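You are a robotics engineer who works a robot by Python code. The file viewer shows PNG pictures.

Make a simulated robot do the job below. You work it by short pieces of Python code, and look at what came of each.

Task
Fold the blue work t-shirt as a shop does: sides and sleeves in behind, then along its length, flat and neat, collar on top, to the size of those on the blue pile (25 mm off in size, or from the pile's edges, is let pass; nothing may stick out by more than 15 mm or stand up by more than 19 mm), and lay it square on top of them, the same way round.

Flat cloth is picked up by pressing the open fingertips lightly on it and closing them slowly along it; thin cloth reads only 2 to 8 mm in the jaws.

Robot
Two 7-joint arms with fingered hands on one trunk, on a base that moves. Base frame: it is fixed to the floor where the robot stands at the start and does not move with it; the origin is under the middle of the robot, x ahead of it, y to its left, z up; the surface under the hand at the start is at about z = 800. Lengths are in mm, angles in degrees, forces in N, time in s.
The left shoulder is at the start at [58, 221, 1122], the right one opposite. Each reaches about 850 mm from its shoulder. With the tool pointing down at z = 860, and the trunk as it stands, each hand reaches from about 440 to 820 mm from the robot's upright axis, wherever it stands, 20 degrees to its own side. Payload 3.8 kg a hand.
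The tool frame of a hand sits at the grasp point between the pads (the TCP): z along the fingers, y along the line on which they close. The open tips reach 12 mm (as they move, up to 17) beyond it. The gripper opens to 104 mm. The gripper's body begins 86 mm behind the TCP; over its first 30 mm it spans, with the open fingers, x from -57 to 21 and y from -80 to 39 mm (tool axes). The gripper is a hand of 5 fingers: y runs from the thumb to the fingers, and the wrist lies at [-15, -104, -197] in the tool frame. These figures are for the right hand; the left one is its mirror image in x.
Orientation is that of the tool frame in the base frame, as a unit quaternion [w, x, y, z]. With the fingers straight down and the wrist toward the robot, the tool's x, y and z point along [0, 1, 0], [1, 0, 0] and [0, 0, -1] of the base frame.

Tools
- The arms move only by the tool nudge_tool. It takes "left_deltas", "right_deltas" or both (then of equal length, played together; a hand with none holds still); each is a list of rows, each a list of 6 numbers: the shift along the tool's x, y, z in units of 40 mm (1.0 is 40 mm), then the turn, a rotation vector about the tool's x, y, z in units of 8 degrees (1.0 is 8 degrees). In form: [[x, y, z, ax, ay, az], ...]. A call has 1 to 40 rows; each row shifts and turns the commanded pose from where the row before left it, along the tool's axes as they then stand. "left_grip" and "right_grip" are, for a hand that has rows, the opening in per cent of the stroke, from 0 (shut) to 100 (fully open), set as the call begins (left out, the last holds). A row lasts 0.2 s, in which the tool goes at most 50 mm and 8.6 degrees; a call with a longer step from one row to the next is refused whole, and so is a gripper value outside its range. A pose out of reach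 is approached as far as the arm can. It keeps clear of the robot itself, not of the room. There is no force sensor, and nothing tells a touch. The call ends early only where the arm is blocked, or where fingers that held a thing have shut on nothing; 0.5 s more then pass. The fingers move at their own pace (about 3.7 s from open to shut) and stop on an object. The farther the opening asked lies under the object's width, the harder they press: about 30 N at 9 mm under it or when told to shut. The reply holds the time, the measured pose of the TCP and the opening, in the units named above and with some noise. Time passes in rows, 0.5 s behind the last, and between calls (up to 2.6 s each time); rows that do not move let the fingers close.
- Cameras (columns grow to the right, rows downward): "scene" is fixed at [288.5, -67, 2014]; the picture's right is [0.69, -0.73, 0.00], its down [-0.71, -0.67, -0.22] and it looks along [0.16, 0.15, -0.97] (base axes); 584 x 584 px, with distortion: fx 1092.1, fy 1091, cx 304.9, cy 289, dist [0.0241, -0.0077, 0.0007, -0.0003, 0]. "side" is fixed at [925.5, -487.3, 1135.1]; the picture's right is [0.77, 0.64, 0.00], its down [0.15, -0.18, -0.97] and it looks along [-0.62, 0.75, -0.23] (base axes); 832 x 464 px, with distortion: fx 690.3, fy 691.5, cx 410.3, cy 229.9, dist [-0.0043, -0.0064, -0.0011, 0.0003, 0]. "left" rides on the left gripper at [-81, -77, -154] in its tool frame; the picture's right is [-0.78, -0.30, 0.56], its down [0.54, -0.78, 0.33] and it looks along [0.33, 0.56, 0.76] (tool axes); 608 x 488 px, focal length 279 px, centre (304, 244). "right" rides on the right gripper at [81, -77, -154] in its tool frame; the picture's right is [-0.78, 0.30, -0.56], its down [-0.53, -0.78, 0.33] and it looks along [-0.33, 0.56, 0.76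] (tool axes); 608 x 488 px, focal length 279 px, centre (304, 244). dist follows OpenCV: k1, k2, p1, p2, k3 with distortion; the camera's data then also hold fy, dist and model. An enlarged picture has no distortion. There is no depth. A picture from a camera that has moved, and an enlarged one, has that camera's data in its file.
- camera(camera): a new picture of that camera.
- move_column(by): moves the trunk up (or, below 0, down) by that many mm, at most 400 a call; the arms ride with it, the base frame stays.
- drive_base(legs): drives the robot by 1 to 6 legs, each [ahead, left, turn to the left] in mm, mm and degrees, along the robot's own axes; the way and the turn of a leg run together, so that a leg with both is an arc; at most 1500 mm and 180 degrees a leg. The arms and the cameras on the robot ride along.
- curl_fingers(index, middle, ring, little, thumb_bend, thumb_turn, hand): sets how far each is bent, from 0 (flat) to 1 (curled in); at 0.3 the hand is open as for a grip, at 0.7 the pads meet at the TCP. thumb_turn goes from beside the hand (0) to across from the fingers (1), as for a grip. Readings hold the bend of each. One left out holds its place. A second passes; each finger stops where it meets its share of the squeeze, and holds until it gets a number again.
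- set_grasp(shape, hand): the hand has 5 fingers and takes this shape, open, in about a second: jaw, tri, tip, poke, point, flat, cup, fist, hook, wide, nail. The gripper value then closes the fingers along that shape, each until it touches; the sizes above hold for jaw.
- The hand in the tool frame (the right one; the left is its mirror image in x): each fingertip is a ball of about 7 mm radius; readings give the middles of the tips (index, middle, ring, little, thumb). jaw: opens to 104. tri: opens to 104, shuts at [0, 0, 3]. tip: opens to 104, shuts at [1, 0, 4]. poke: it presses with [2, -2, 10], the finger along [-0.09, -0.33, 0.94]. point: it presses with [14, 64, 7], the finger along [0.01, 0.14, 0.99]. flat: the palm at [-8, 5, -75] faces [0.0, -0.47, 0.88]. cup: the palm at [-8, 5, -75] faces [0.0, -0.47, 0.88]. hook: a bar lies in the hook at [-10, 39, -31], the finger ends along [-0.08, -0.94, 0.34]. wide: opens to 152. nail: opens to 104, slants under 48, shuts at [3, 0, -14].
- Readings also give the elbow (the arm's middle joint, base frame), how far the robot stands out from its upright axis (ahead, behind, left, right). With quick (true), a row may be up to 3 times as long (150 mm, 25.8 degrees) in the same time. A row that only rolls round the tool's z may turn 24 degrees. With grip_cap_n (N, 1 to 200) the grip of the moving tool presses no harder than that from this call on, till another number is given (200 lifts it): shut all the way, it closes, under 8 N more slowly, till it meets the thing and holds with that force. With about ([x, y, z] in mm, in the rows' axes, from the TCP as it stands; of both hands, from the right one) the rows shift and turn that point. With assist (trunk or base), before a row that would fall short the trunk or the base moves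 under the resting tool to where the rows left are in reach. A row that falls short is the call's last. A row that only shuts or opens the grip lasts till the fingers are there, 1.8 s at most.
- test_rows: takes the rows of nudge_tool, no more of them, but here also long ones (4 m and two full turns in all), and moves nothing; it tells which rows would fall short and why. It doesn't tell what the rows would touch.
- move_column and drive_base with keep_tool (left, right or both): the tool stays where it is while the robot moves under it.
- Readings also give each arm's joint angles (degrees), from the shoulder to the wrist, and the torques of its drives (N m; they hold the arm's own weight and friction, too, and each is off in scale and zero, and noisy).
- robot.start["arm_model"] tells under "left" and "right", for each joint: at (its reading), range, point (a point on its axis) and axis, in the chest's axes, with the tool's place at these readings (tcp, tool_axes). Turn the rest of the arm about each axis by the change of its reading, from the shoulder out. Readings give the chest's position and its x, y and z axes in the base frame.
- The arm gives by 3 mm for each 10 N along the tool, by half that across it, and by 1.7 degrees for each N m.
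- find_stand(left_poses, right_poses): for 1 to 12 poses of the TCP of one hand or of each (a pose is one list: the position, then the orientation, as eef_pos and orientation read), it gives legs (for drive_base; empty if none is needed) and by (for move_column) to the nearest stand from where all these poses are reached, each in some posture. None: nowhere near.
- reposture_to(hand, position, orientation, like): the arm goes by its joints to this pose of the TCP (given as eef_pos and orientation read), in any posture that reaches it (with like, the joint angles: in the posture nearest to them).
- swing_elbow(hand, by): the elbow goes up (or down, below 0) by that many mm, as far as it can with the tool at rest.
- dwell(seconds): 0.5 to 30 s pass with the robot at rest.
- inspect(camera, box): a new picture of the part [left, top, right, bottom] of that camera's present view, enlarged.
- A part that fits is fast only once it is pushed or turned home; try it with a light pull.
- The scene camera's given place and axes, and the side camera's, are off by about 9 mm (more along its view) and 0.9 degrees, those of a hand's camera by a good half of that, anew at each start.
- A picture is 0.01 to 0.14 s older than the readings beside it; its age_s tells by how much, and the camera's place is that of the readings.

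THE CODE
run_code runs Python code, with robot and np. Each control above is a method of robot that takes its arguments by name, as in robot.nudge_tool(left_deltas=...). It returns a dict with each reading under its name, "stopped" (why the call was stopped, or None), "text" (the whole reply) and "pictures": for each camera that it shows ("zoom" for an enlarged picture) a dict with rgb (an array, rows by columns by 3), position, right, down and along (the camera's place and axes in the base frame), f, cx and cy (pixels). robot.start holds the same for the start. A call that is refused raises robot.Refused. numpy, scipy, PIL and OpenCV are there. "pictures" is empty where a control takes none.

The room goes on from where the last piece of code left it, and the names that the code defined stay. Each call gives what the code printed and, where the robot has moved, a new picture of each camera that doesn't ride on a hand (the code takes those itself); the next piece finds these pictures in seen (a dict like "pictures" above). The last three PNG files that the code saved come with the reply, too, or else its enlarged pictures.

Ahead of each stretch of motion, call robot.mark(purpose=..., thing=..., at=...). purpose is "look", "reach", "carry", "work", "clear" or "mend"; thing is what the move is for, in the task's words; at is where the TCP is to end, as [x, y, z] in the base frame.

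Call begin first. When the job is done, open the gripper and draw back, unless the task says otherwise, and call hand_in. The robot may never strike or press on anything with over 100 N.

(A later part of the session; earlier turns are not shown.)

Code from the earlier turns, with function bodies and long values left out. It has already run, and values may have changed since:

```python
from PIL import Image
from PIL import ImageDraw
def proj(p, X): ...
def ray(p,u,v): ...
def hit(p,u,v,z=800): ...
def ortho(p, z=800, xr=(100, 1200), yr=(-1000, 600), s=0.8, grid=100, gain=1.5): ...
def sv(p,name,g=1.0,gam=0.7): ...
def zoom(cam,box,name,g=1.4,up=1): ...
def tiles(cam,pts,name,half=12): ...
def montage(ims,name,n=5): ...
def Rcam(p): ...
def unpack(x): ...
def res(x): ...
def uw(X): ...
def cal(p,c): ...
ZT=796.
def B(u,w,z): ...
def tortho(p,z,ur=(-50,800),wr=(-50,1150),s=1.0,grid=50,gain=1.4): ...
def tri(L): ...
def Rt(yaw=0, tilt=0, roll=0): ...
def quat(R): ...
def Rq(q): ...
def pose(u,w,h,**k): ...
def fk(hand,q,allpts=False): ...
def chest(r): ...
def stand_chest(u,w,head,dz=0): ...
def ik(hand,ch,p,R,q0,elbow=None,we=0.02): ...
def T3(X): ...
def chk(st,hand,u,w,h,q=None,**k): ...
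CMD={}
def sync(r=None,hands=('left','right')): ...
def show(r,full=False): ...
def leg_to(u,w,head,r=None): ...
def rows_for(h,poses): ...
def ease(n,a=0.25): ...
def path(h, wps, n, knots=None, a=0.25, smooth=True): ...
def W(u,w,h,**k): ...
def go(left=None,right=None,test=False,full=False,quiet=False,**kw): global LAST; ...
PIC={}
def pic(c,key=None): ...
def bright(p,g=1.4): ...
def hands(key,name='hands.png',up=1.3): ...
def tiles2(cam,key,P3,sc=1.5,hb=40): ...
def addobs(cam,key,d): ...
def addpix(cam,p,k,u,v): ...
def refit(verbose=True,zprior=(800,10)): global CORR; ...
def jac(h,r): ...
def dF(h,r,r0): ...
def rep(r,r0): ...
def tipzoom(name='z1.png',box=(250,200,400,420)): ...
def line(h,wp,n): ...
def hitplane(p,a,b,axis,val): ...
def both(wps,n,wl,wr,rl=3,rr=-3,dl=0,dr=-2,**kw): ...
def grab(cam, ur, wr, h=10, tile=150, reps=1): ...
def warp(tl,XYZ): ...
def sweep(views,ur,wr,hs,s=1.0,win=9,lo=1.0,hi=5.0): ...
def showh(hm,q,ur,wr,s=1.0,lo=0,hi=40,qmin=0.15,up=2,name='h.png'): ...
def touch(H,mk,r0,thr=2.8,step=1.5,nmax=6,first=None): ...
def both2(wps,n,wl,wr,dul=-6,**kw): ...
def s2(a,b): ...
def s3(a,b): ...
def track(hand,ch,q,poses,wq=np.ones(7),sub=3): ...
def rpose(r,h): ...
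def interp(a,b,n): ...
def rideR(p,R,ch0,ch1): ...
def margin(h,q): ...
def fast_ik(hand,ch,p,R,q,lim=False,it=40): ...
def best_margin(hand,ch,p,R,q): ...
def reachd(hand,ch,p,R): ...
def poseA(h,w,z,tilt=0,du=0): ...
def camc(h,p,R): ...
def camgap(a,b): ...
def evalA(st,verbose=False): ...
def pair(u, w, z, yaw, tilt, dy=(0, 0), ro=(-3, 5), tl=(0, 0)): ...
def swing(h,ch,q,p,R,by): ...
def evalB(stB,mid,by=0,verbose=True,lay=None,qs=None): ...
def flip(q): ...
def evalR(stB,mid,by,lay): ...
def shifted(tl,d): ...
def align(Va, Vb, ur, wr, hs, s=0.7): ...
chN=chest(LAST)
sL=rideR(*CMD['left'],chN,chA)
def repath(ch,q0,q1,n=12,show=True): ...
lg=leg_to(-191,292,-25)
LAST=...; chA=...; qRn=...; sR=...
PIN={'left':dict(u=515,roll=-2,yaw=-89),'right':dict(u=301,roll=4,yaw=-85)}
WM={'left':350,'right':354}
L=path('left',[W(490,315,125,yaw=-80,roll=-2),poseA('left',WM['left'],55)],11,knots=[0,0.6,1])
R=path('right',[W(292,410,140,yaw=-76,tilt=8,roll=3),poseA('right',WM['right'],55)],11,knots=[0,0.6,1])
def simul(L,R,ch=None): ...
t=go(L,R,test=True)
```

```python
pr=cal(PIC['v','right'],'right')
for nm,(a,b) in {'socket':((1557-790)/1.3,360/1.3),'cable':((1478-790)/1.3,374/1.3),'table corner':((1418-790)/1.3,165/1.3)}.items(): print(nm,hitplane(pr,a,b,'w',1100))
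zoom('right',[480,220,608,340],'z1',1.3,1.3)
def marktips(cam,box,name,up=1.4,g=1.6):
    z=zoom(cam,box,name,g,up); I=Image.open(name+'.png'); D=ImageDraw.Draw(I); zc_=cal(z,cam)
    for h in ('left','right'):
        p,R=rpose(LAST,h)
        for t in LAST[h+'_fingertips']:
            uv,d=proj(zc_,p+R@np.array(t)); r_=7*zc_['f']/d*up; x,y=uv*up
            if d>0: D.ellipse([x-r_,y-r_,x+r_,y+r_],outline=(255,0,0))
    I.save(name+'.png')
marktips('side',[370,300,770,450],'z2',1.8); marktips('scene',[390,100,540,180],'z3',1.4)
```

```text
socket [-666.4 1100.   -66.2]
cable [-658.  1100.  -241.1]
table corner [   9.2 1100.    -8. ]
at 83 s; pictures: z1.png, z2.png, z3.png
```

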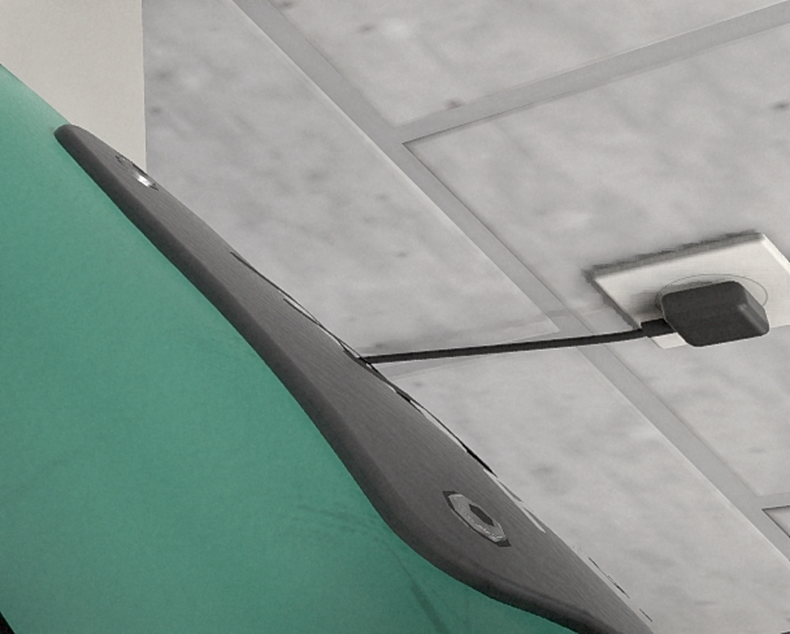

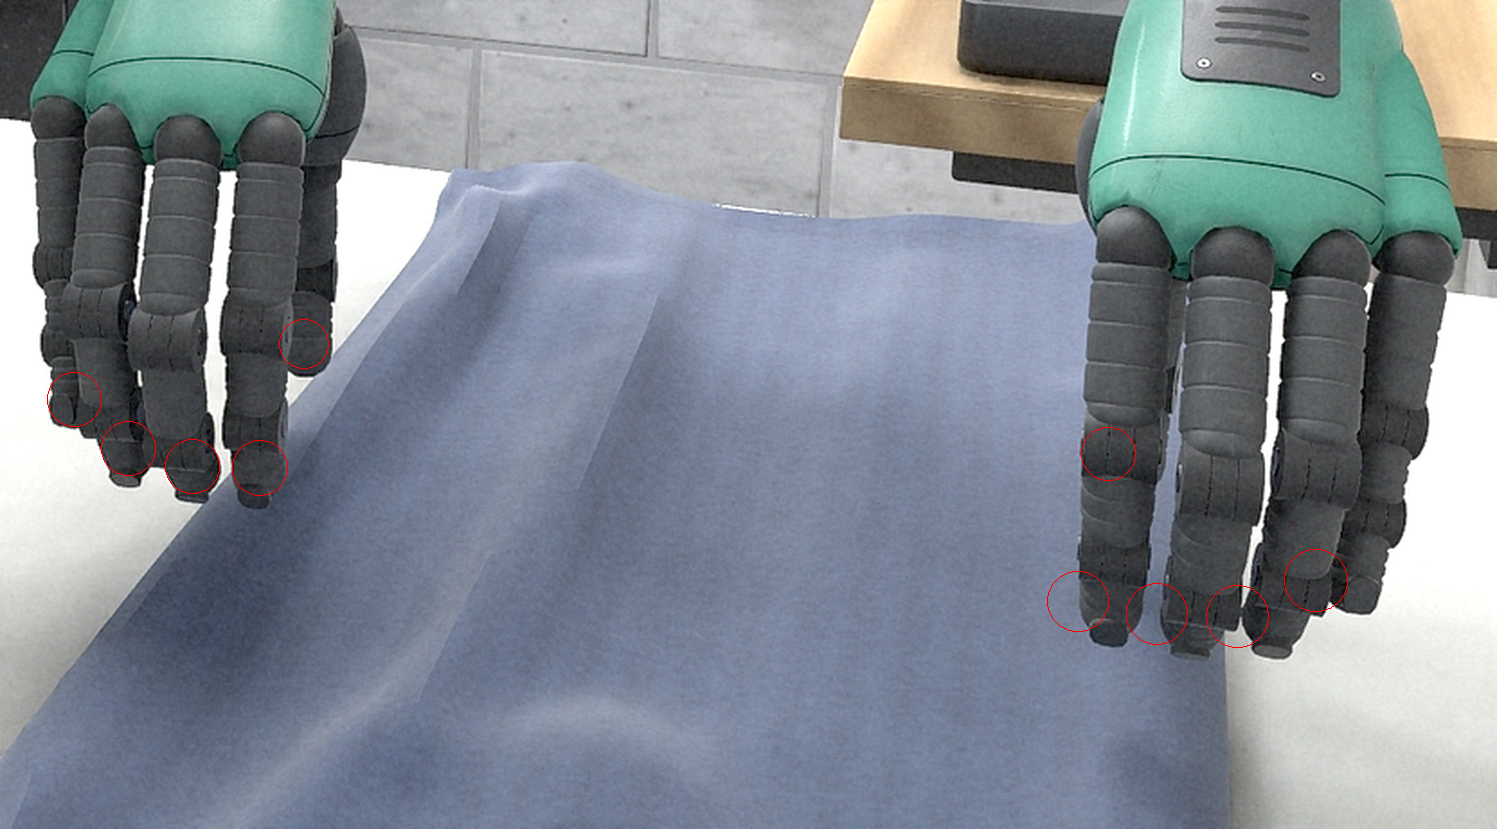

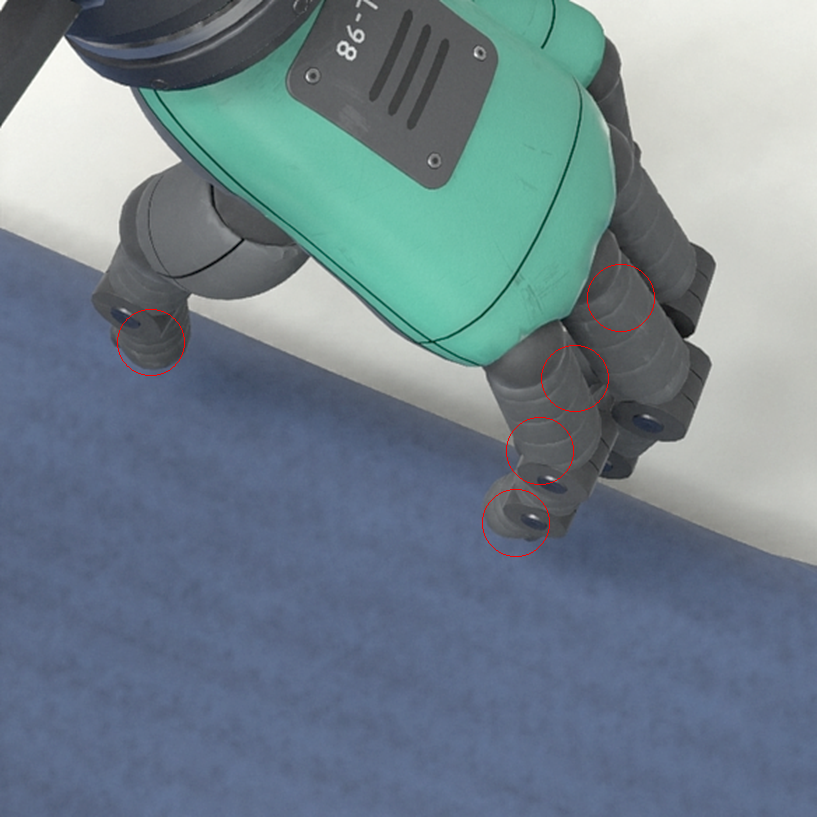

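```python
PIN['left']['u']=511; PIN['right']['u']=302
a={h:path(h,[poseA(h,WM[h],30,tilt=0.8)],4) for h in WM}
r0=go(quiet=True,**a); rep(r0,r0)
H={'left':21.,'right':21.}
r=touch(H,lambda h,z:poseA(h,WM[h],z,tilt=0.8),r0,first=2,thr=3.2)
tipzoom(); zoom('side',[370,320,770,464],'z2',1.6,1.6)
```

```text
left  cmd h 30.0 pos [510.6 349.3  30.4] w 69.9 F [ 0.  0.  0. -0.] tq [17.94, 2.1, 4.67, 4.92, 0.59, 0.4, -0.04] tipz [3.8 3.8 0.1 3. ] tipy [ 42.3  41.2  42.1 -42.8]
  right cmd h 30.0 pos [301.4 353.6  30.3] w 67.6 F [ 0.  0.  0. -0.] tq [13.1, -1.41, 6.38, 0.78, -0.45, -0.41, 0.01] tipz [4.2 4.  0.2 3.4] tipy [ 40.9  42.8  42.6 -41.6]
0
  left  cmd h 21.0 pos [510.6 349.3  21.8] w 69.9 F [ 0.5  0.4 -0.2  0.2] tq [16.95, 2.79, 4.91, 4.86, 0.64, 0.29, -0.03] tipz [3.8 3.8 0.1 3. ] tipy [ 42.3  41.2  42.1 -42.8]
  right cmd h 21.0 pos [301.8 353.7  21.6] w 67.6 F [ 0.1  0.4 -0.9 -0.4] tq [12.82, -1.93, 6.35, 1.12, -0.51, -0.42, 0.03] tipz [4.2 3.5 0.2 3.4] tipy [ 40.9  41.4  42.6 -41.6]
1
  left  cmd h 19.5 pos [511.  349.2  20.4] w 68.7 F [0.8 0.7 1.4 2.1] tq [16.33, 2.66, 4.16, 4.5, 0.43, 0.15, -0.05] tipz [3.8 4.2 0.1 3. ] tipy [ 42.3  41.5  42.1 -42.8]
  right cmd h 19.5 pos [301.3 353.4  20.3] w 52.1 F [-0.1 -0.5  2.1  1.4] tq [11.55, -2.09, 5.27, 0.54, -0.39, -0.39, 0.01] tipz [4.1 3.6 0.1 2.9] tipy [ 32.2  36.3  32.6 -31. ]
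2
  left  cmd h 18.0 pos [510.5 349.2  19.9] w 68.9 F [0.6 0.5 4.1 4.5] tq [15.41, 2.28, 3.43, 3.7, 0.16, 0.12, -0.04] tipz [3.8 4.2 0.1 3. ] tipy [ 41.5  41.5  42.1 -42.8]
  right cmd h 18.0 pos [301.2 353.4  20. ] w 45.5 F [-0.1 -0.1  3.   2.8] tq [11.16, -1.76, 5.24, 0.83, -0.26, -0.26, 0.02] tipz [4.5 3.9 0.1 2.9] tipy [ 29.   29.8  23.9 -31. ]
3
  left  cmd h 18.0 pos [510.8 349.3  20.2] w 68.7 F [ 1.1 -0.   3.8  3.7] tq [14.63, 2.27, 3.56, 4.2, 0.33, 0.08, -0.06] tipz [3.8 4.2 0.1 3. ] tipy [ 41.5  41.5  42.1 -42.8]
  right cmd h 16.5 pos [301.2 352.9  19.9] w 44.1 F [ 0.  -0.2  4.6  4.4] tq [10.76, -1.34, 4.87, 0.84, -0.11, -0.17, -0.03] tipz [ 3.7  4.8 -0.1  2.9] tipy [ 28.   29.   22.9 -31. ]
at 89 s; pictures: scene, side, z1.png, z2.png
```

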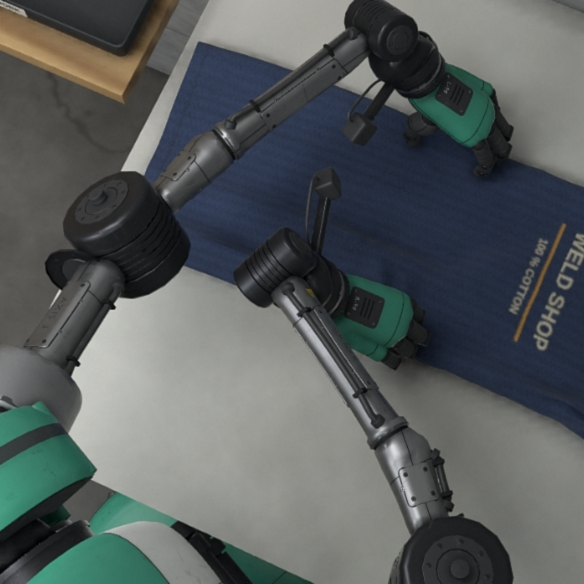

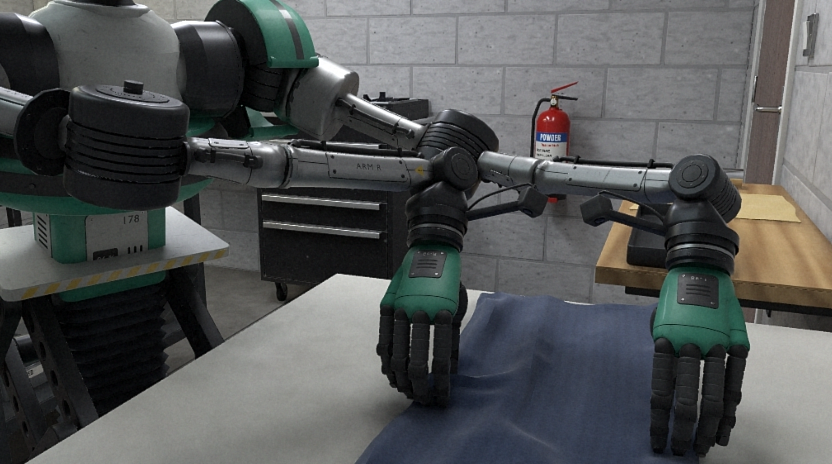

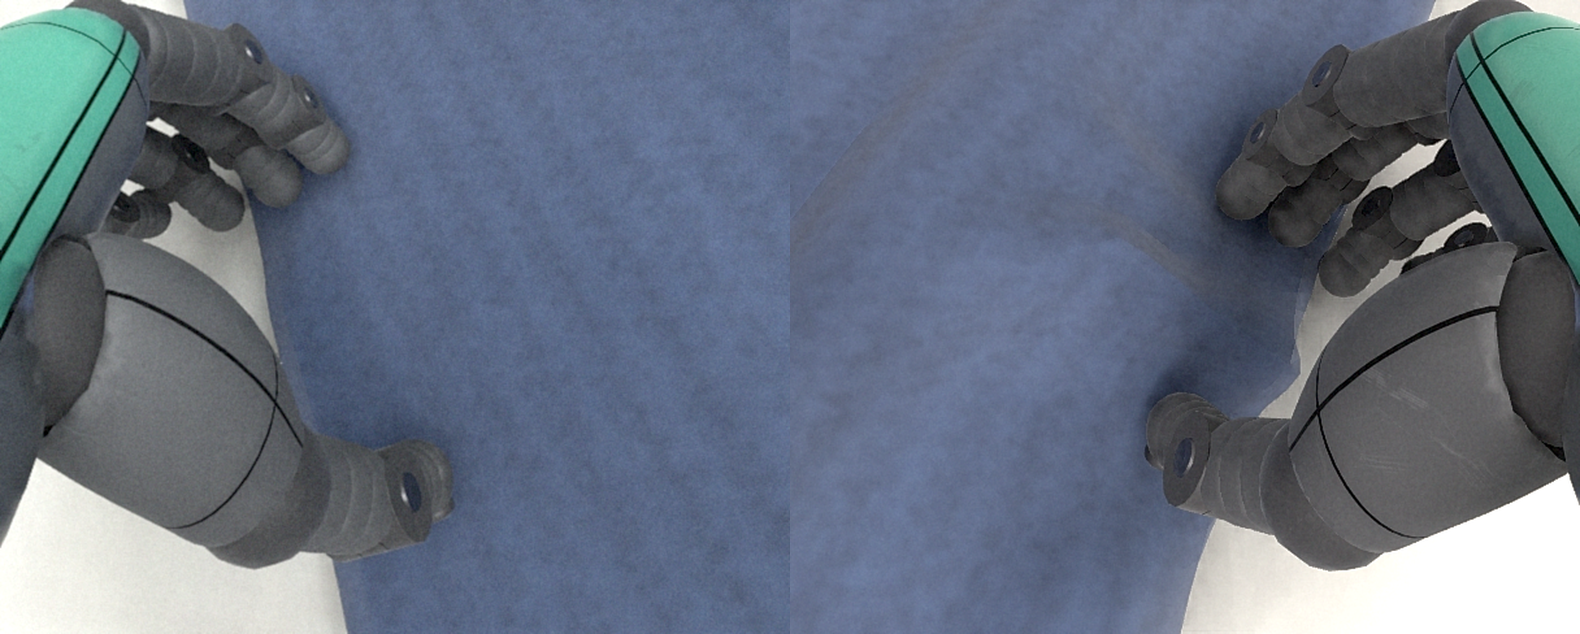

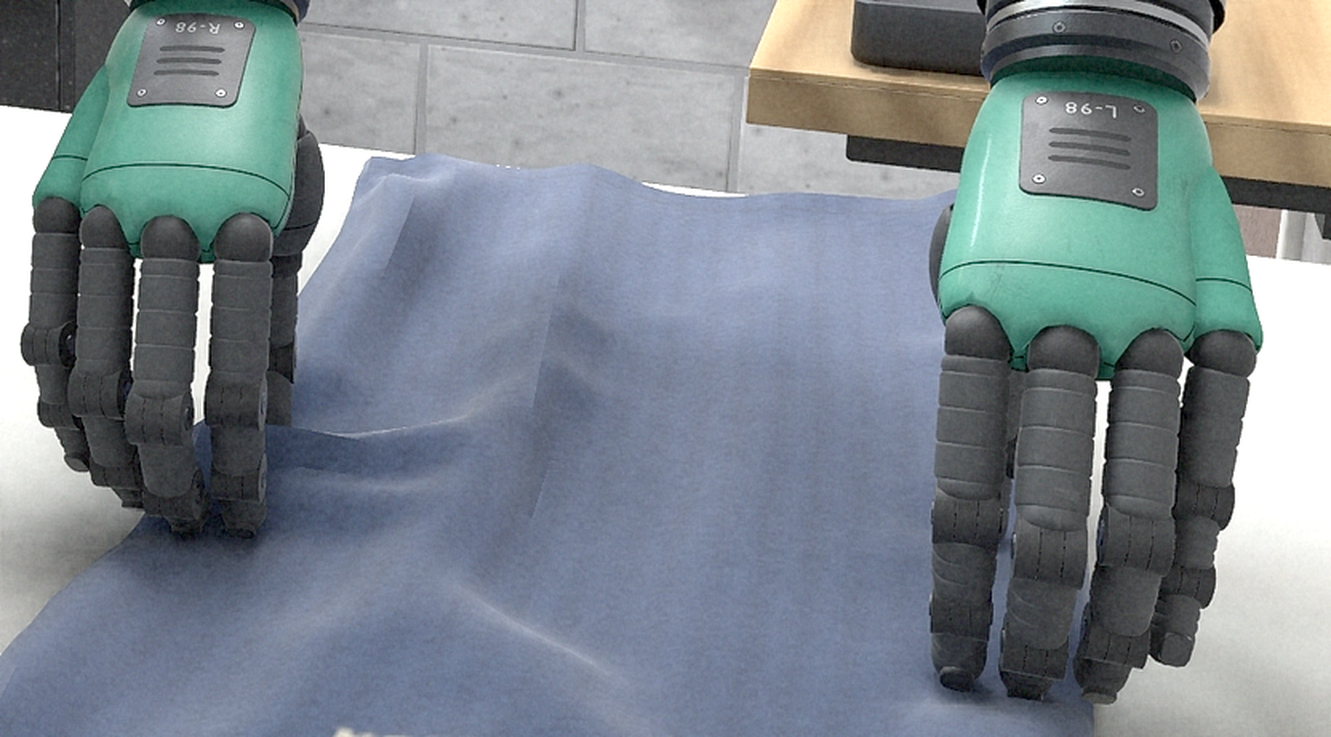

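```python
a={h:line(h,poseA(h,WM[h]+15,H[h]+0.2,tilt=0.8),7) for h in H}
r=go(quiet=True,left_grip=33,right_grip=30,**a); rep(r,r0)
a={h:line(h,poseA(h,WM[h]+20,H[h]+0.8,tilt=0.8),5) for h in H}
r=go(quiet=True,left_grip=0,right_grip=0,**a); rep(r,r0)
tipzoom(box=(250,180,440,420)); zoom('side',[340,300,790,464],'z2',1.6,1.6)
tortho(cal(pic('scene','w'),'scene'),ZT+14,ur=(200,620),wr=(-20,760),s=1.6,grid=25).save('o.png')
```

```text
left  cmd h 18.2 pos [511.1 364.2  19.5] w 22.4 F [-0.3 -0.1  3.1  3. ] tq [16.69, 2.02, 3.69, 4.05, 0.28, 0.36, -0.15] tipz [3.2 3.8 0.1 1.4] tipy [ 14.9  17.4  12.3 -12.7]
  right cmd h 16.7 pos [301.5 368.3  19.3] w 14.8 F [ 0.4 -0.2  3.6  3.6] tq [11.11, -1.18, 5.12, 0.98, -0.13, -0.28, -0.05] tipz [3.9 2.8 1.7 2. ] tipy [ 12.2  13.6   8.8 -14.3]
  left  cmd h 18.8 pos [510.9 368.7  21.1] w 6.2 F [-0.3 -0.7  4.5  3.8] tq [15.49, 1.6, 3.41, 4.19, 0.17, 0.38, -0.11] tipz [3.3 4.  0.2 0.6] tipy [10.8 10.3  5.4 -8.4]
  right cmd h 17.3 pos [300.8 373.   19.6] w 4.5 F [0.1 0.2 3.5 3.7] tq [11.43, -1.91, 5.48, 0.6, -0.12, -0.18, -0.04] tipz [4.5 3.6 1.4 1. ] tipy [10.4  9.   4.1 -8.3]
at 93 s; pictures: scene, side, z1.png, z2.png, o.png
```

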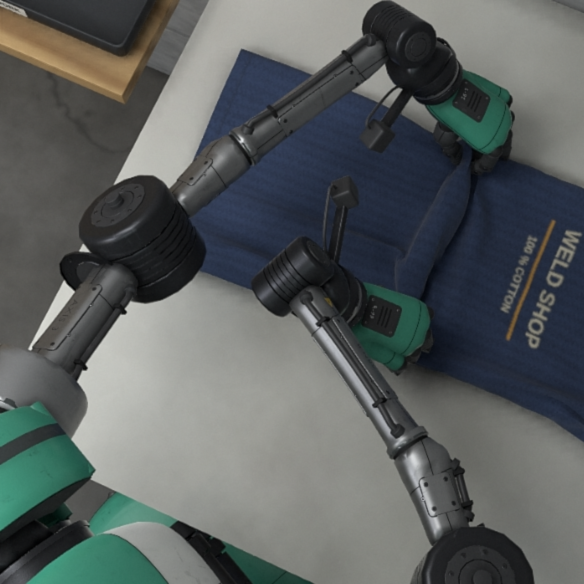

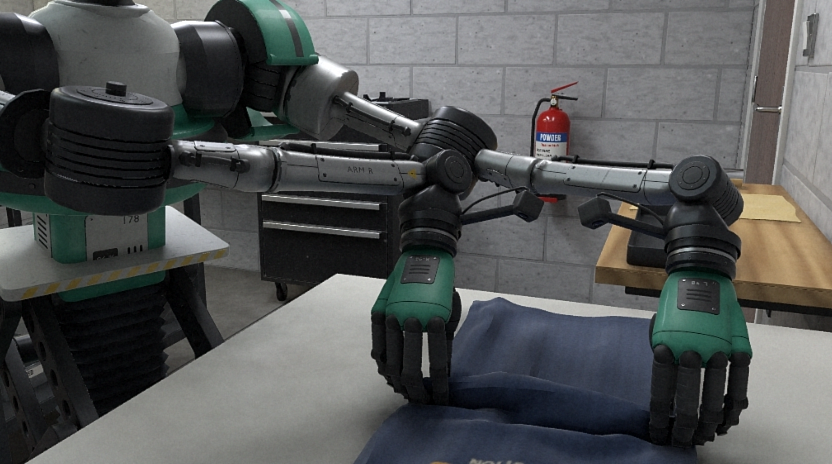

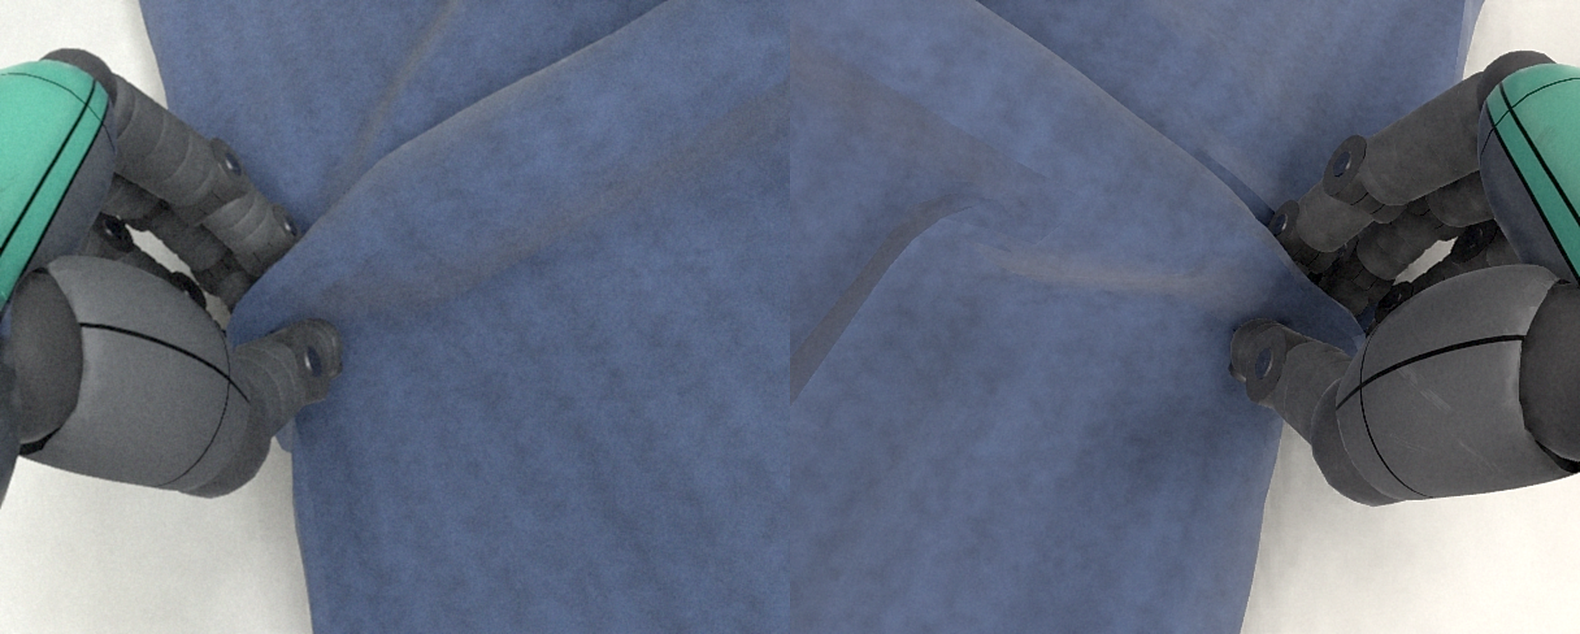

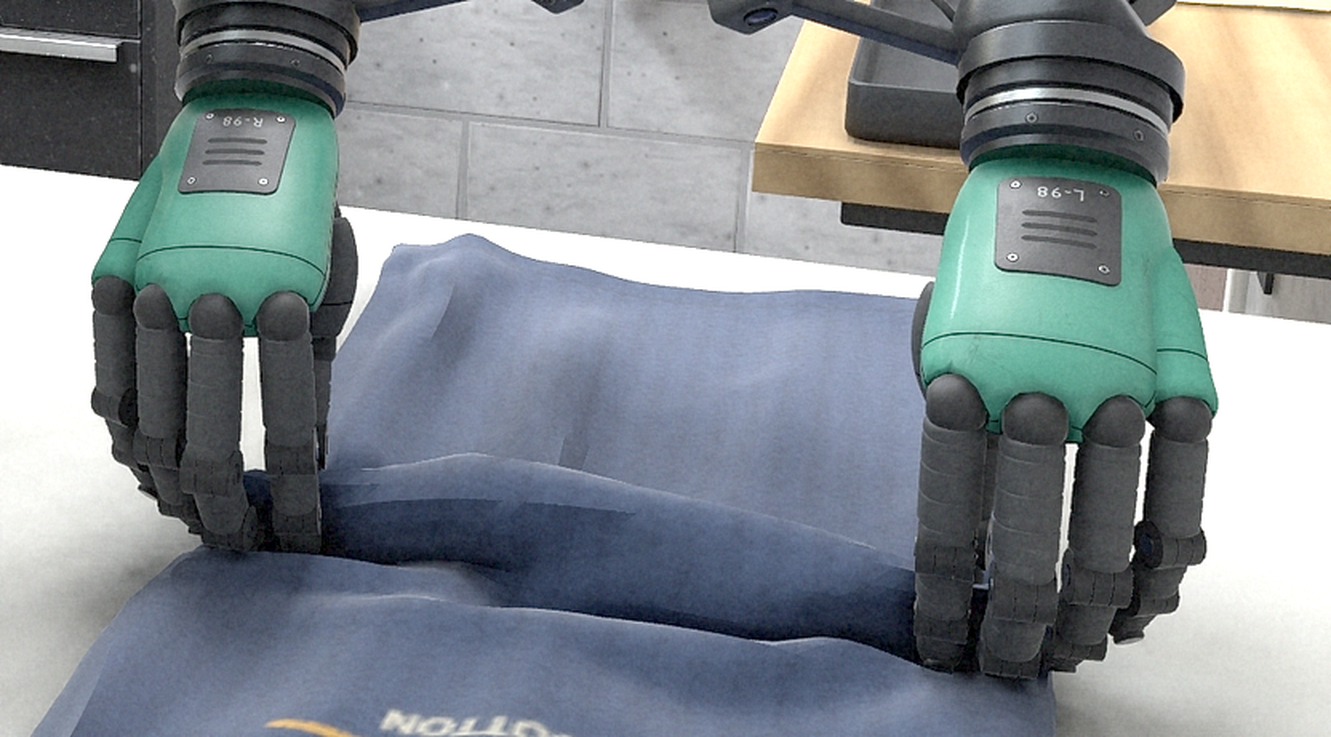

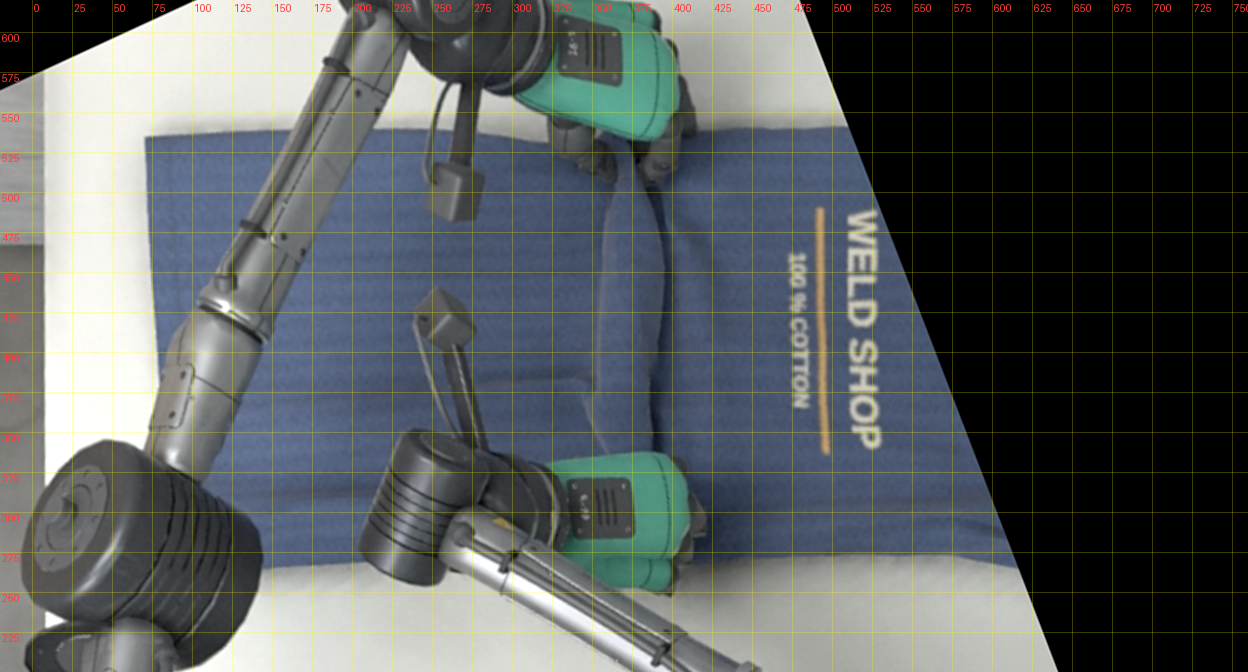

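```python
robot.mark(purpose='work',thing='blue work t-shirt, fold along its length',at=[float(v) for v in B(298,490,ZT+220)])
def liftp(h,wps,n,**k):
    sp=2 if h=='left' else -2
    return path(h,[poseA(h,WM[h]-352+w,z,tilt=t,du=du+sp) for w,z,t,du in wps],n,**k)
wps=[(388,55,3,0),(425,115,11,0),(487,220,26,-4)]
L=liftp('left',wps,12); R=liftp('right',wps,12)
simul(L,R); t=go(L,R,test=True)
if t['text'].startswith('every row'):
    r=go(L,R,full=True); hands('x'); pic('side','x'); pic('scene','x')
    bright(PIC['x','side'],1.3).resize((1664,928),Image.LANCZOS).save('z2.png')
```

```text
left max err 0.1 min margin 38 end q [ 84.  18. -31.  40.  91. -74. -58.] elbow [241. 162. 273.] max elbow w 162
right max err 0.2 min margin 1 end q [ 128.  -12. -116.   77.   81. -114.  135.] elbow [ 38. 542. 450.] max elbow w 547
every row is in reach
left fingertips at the last pose, as now bent (base frame): [[772.0, -29.0, 1017.0], [788.0, -21.0, 1016.0], [801.0, -10.0, 1017.0], [814.0, 0.0, 1028.0], [769.0, -10.0, 1011.0]]
right fingertips at the last pose, as now bent (base frame): [[585.0, -97.0, 1017.0], [567.0, -103.0, 1015.0], [549.0, -104.0, 1014.0], [534.0, -106.0, 1026.0], [574.0, -82.0, 1011.0]]
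t 96.5 stopped None base [-186.7  289. ] -24.7 chest z 1128.3
left [509.8 484.1 220.2] w=0.0 elbow [242. 160. 270.] err [ 0.8 -0.9  0.2] rot [-0.1  0.1  0.1]
   q [83.2, 18.3, -30.4, 41.6, 90.4, -74.6, -57.4] tq [18.94, 1.38, 4.12, 6.04, 0.87, 0.68, -0.02] 
   tips [[-6.0, 11.3, 6.8], [8.5, 9.4, 6.1], [28.2, 1.1, 0.5], [43.0, 2.0, -11.5], [-2.7, -7.0, 1.8]] bend [0.64, 0.67, 0.71, 0.72, 0.69, 1.0]
right [295.5 488.9 219.2] w=1.3 elbow [ 40. 547. 445.] err [-0.5 -0.1 -0.8] rot [ 0.  -0.2 -0.1]
   q [127.1, -11.3, -113.8, 77.9, 79.2, -115.6, 135.1] tq [13.27, 3.32, 5.46, -3.67, -0.64, -0.64, 0.02] 
   tips [[4.0, 11.6, 4.3], [-10.6, 9.0, 5.5], [-28.4, 1.5, 1.6], [-42.0, 3.2, -12.3], [3.3, -7.7, 2.1]] bend [0.64, 0.68, 0.71, 0.71, 0.68, 1.0]
at 97 s; pictures: scene, side, hands.png, z2.png
```

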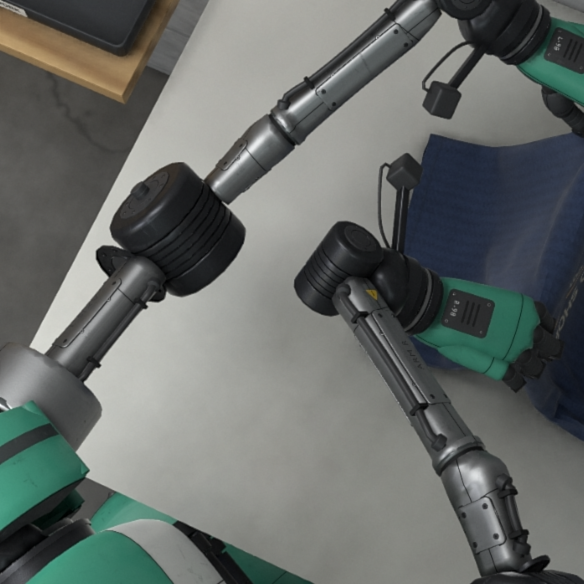

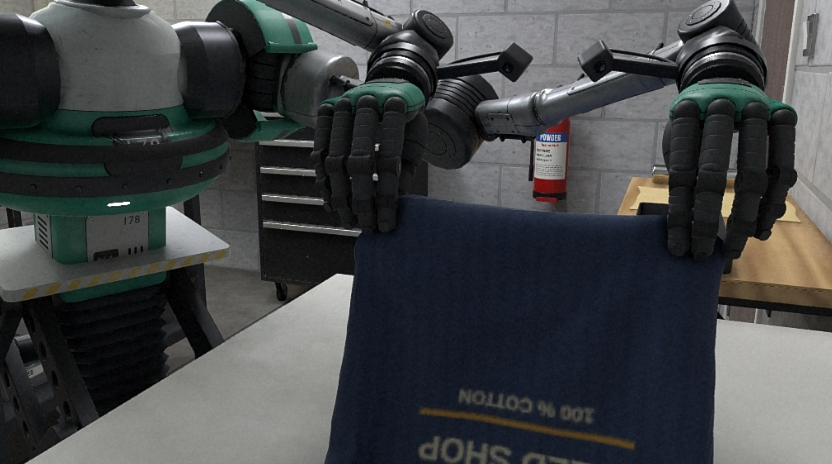

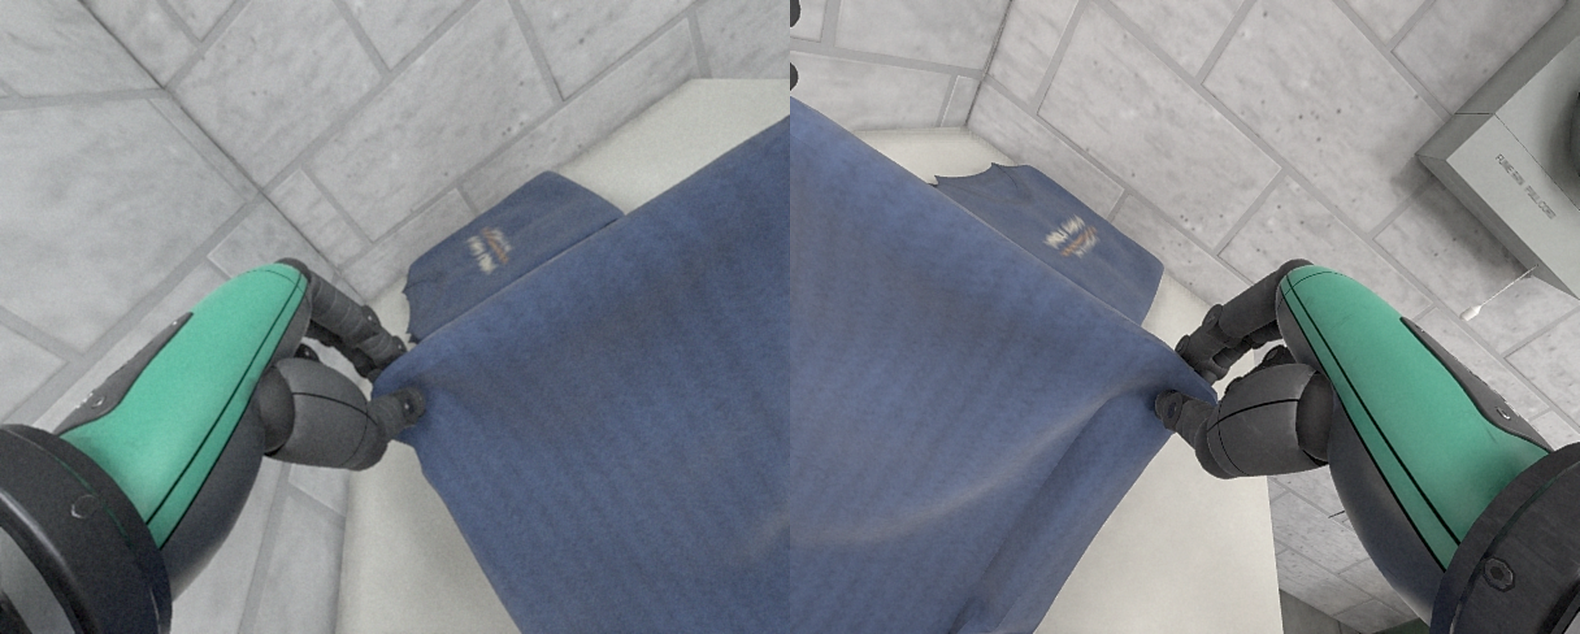

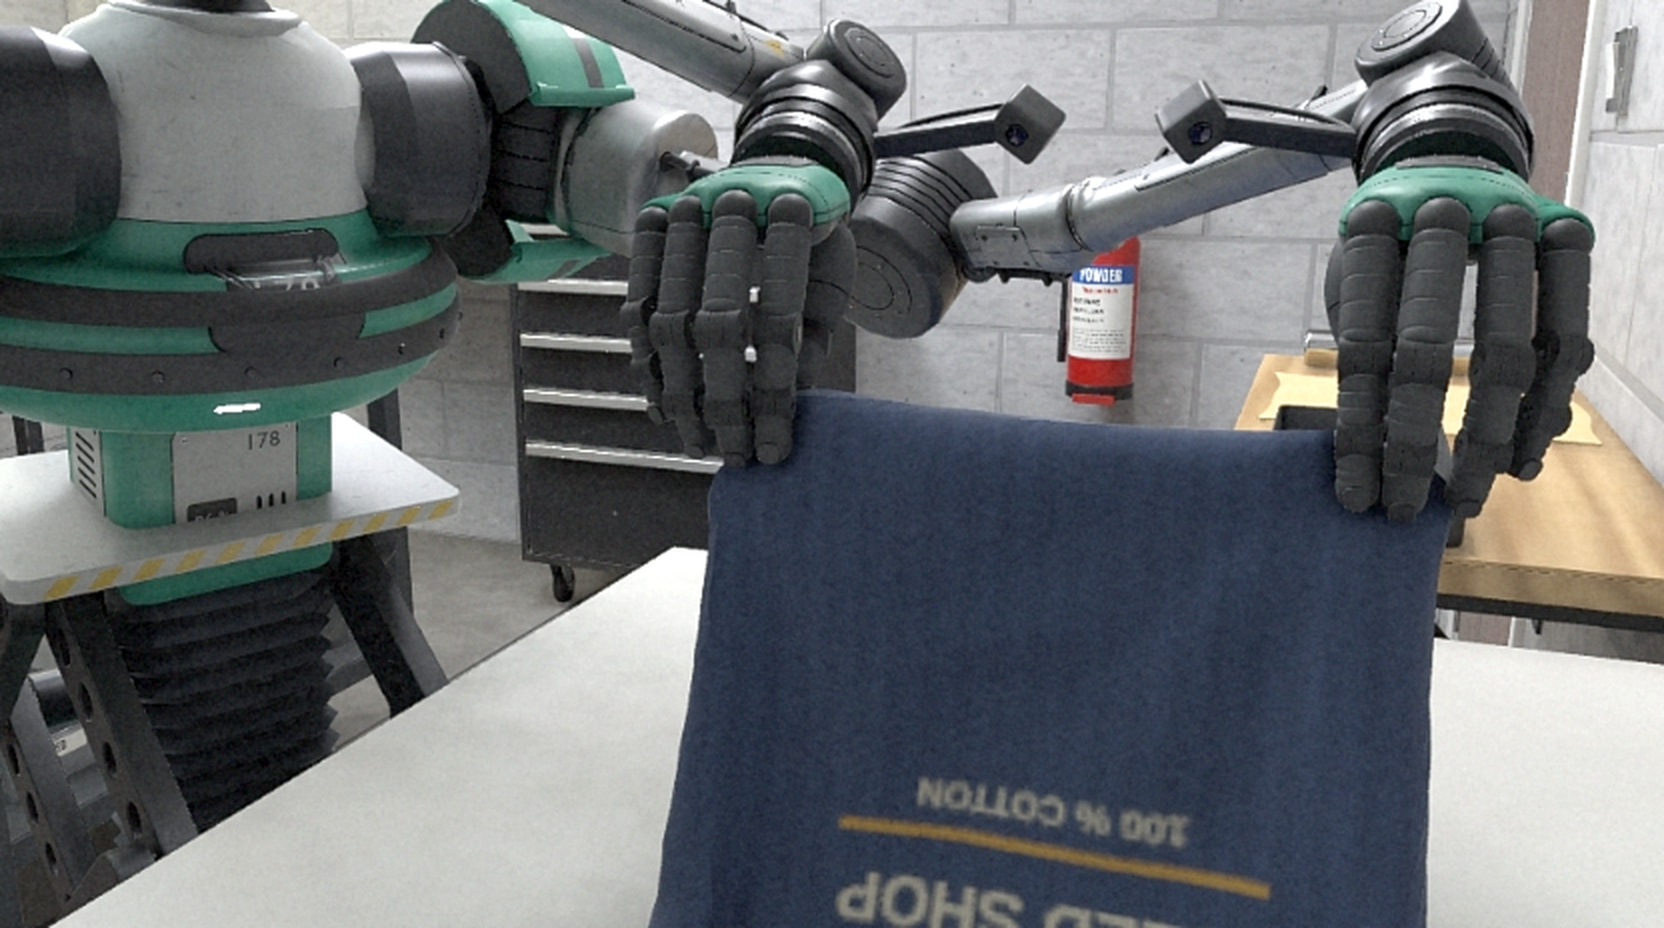

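```python
zf=zoom('right',[440,0,608,270],'z1',1.3,2)
pr=cal(PIC['x','right'],'right'); print(T3(pr['position']))
for nm,(a,b) in {'box low back corner':(1417,155),'box low front corner':(1446,163),'cord top':(1535,268),'knob':(1468,315),'box corner 2':(1535,267),'top':(1500,112)}.items():
    print(nm,[hitplane(pr,(a-790)/1.3,b/1.3,'w',w).tolist() for w in (1100,1050,1000)])
```

```text
[355.7 347.7 331.9]
box low back corner [[55.4, 1100.0, 472.3], [75.4, 1050.0, 463.0], [95.3, 1000.0, 453.6]]
box low front corner [[5.8, 1100.0, 493.9], [29.1, 1050.0, 483.1], [52.3, 1000.0, 472.4]]
cord top [[-289.8, 1100.0, 479.1], [-246.9, 1050.0, 469.3], [-204.0, 1000.0, 459.5]]
knob [[-290.6, 1100.0, 339.4], [-247.7, 1050.0, 338.9], [-204.7, 1000.0, 338.4]]
box corner 2 [[-287.8, 1100.0, 480.2], [-245.0, 1050.0, 470.3], [-202.3, 1000.0, 460.5]]
top [[7.3, 1100.0, 592.0], [30.5, 1050.0, 574.7], [53.6, 1000.0, 557.4]]
at 97 s; pictures: z1.png
```

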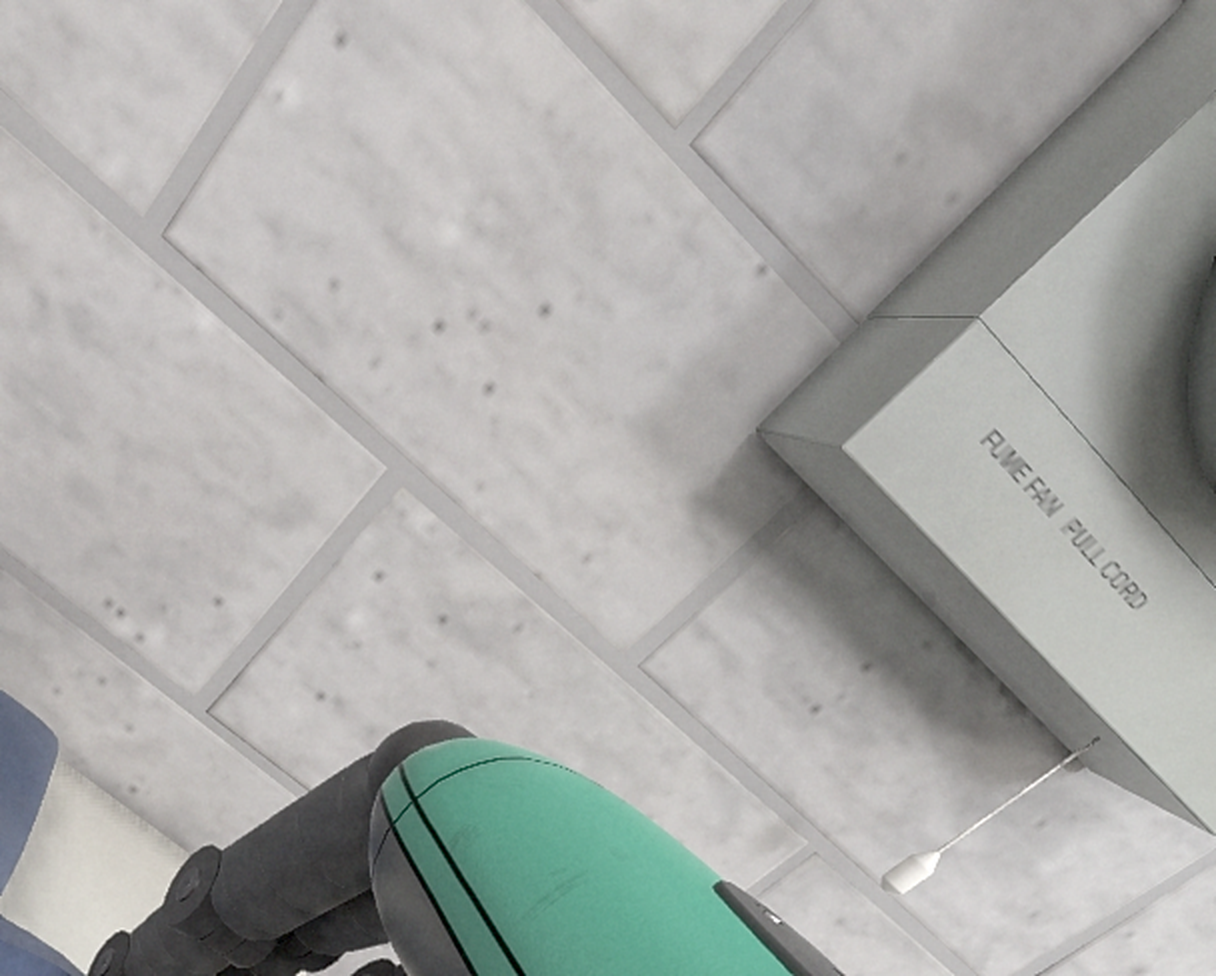

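```python
chA=chest(LAST); stB=(-188,648,-10); chB=stand_chest(*stB)
HALF=106.5; WC=920
def lay_pose(u,z,tilt,dy,ro,wc=None,yaw=0): return pair(u,WC if wc is None else wc,z,yaw,tilt,dy,ro)
preB=lay_pose(585,412,46,(-22,-10),(-3,0))
preA={h:rideR(*preB[h],chB,chA) for h in preB}; print({h:T3(preA[h][0]).tolist() for h in preA})
w1={h:poseA(h,WM[h]-352+535,330,tilt=39,du=-14+(2 if h=='left' else -2)) for h in WM}
w2=pair(392,570,398,-80,44,(1,5),(-2,4)); w3=pair(420,640,412,-50,45,(-8,0),(-3,2))
def joint_path(wl,n,knots,a=0.25):
    # keep the hands' spacing while the pair turns
    L=path('left',[w['left'] for w in wl],n,knots=knots,a=a); R=path('right',[w['right'] for w in wl],n,knots=knots,a=a)
    return L,R
def fix_sep(L,R,sep):
    L2=[];R2=[]
    for (pl,Rl),(pr_,Rr) in zip(L,R):
        m=(pl+pr_)/2; d=(pl-pr_); d*=sep/np.linalg.norm(d); L2.append((m+d/2,Rl)); R2.append((m-d/2,Rr))
    return L2,R2
print('sep now',np.linalg.norm(CMD['left'][0]-CMD['right'][0]))
L,R=fix_sep(*joint_path([w1,w2,w3,preA],30,[0,0.22,0.40,0.68,1],a=0.15),213)
print('cam gap',[round(camgap(a,b)) for a,b in zip(L,R)])
o=simul(L,R)
print([ (x[0][[0,1,2,4,5,6]].round().astype(int).tolist(),round(float(x[1]),1)) for x in o['right'][::3]])
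q=swing('right',chA,o['right'][-1][0],*R[-1],-500); print('swung',q.round(),T3(fast_ik('right',chA,*R[-1],q)[3]))
layB=[lay_pose(645,398,50,(-25,-12),(-3,0)),lay_pose(590,345,45,(-25,-12),(-3,0)),lay_pose(450,215,28,(-20,-10),(-5,-2)),lay_pose(350,125,14,(-14,-7),(-9,-4)),lay_pose(298,85,8,(-12,-6),(-10,-4)),lay_pose(262,88,0,(-12,-6),(-10,-4))]
for h,qq in (('left',o['left'][-1][0]),('right',q)):
    seq=[preB[h]]+[l[h] for l in layB]
    for a,b in zip(seq[:-1],seq[1:]):
        oo=track(h,chB,qq,interp(a,b,8)); qq=oo[-1][0]
        print(h,qq.round(),'err %.1f'%max(x[1] for x in oo),'elbow',oo[-1][2].round(),'wrist',oo[-1][3].round(),'edge dist %.0f'%min(np.hypot(min(x[2][0],0),x[2][2]-2) for x in oo))
print([round(camgap(l['left'],l['right'])) for l in layB])
t=go(L,R,test=True)
```

```text
{'left': [516.1, 645.5, 410.6], 'right': [462.4, 851.6, 410.6]}
sep now 213.03755537463343
cam gap [70, 70, 70, 71, 71, 71, 71, 71, 72, 72, 72, 72, 73, 74, 75, 76, 77, 79, 81, 82, 84, 85, 87, 89, 91, 94, 96, 98, 100, 100]
left max err 0.2 min margin 25 end q [ 93.   2. -44.  57.  17. -47.  34.] elbow [221. 245. 312.] max elbow w 245
right max err 0.2 min margin -1 end q [ 137.   25. -138.   58.   55.  -17.   80.] elbow [-62. 710. 474.] max elbow w 721
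[([128, -11, -114, 79, -116, 135], 0.0), ([135, -11, -117, 82, -116, 132], 0.0), ([143, -10, -120, 82, -116, 126], 0.0), ([150, -4, -121, 77, -112, 120], 0.1), ([154, 4, -122, 71, -104, 116], 0.0), ([156, 14, -126, 63, -92, 111], 0.1), ([156, 23, -130, 53, -77, 106], 0.1), ([153, 29, -134, 46, -61, 101], 0.1), ([147, 32, -135, 42, -43, 95], 0.2), ([139, 28, -136, 49, -23, 85], 0.0)]
swung [ 84.   6.  -4.  58.   7. -49.   0.] [ 23.4 663.6 274.4]
left [100.  -5. -44.  28.  29. -24.  20.] err 0.3 elbow [189. 536. 350.] wrist [459. 699. 444.] edge dist 313
left [ 86.   5. -45.  60.  17. -42.  33.] err 0.3 elbow [197. 487. 275.] wrist [408. 701. 410.] edge dist 273
left [ 68.  11. -49.  93.  11. -71.  46.] err 0.1 elbow [170. 452. 188.] wrist [288. 720. 338.] edge dist 186
left [ 56.  11. -53. 105.   9. -86.  57.] err 0.0 elbow [138. 450. 139.] wrist [218. 733. 286.] edge dist 137
left [ 51.  10. -56. 110.   7. -91.  62.] err 0.1 elbow [118. 449. 117.] wrist [181. 738. 260.] edge dist 115
left [ 50.   7. -54. 111.  13. -99.  62.] err 0.1 elbow [115. 464. 116.] wrist [170. 744. 280.] edge dist 114
right [ 97.   3.  -5.  27.   1. -27.   4.] err 0.3 elbow [122. 938. 340.] wrist [428. 996. 445.] edge dist 277
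right [ 76.   6.  -4.  62.   3. -46.   4.] err 0.3 elbow [104. 951. 234.] wrist [378. 997. 411.] edge dist 232
right [ 48.  11.  -1.  99.   9. -72.   2.] err 0.2 elbow [ 24. 968. 121.] wrist [ 266. 1002.  340.] edge dist 119
right [ 32.  15.   3. 113.  14. -85.  -1.] err 0.0 elbow [-46. 976.  77.] wrist [ 202. 1010.  292.] edge dist 88
right [ 23.  16.   6. 119.  17. -88.  -2.] err 0.1 elbow [-88. 976.  61.] wrist [ 168. 1014.  266.] edge dist 89
right [  24.   18.    7.  122.   19. -100.   -2.] err 0.0 elbow [-85. 986.  66.] wrist [ 158. 1017.  286.] edge dist 106
[107, 106, 91, 81, 79, 76]
every row is in reach
left fingertips at the last pose, as now bent (base frame): [[841.0, -175.0, 1211.0], [845.0, -160.0, 1209.0], [844.0, -139.0, 1207.0], [840.0, -122.0, 1215.0], [828.0, -167.0, 1201.0]]
right fingertips at the last pose, as now bent (base frame): [[860.0, -375.0, 1211.0], [857.0, -390.0, 1209.0], [847.0, -407.0, 1206.0], [837.0, -420.0, 1217.0], [845.0, -376.0, 1200.0]]
at 97 s; pictures: scene, side
```

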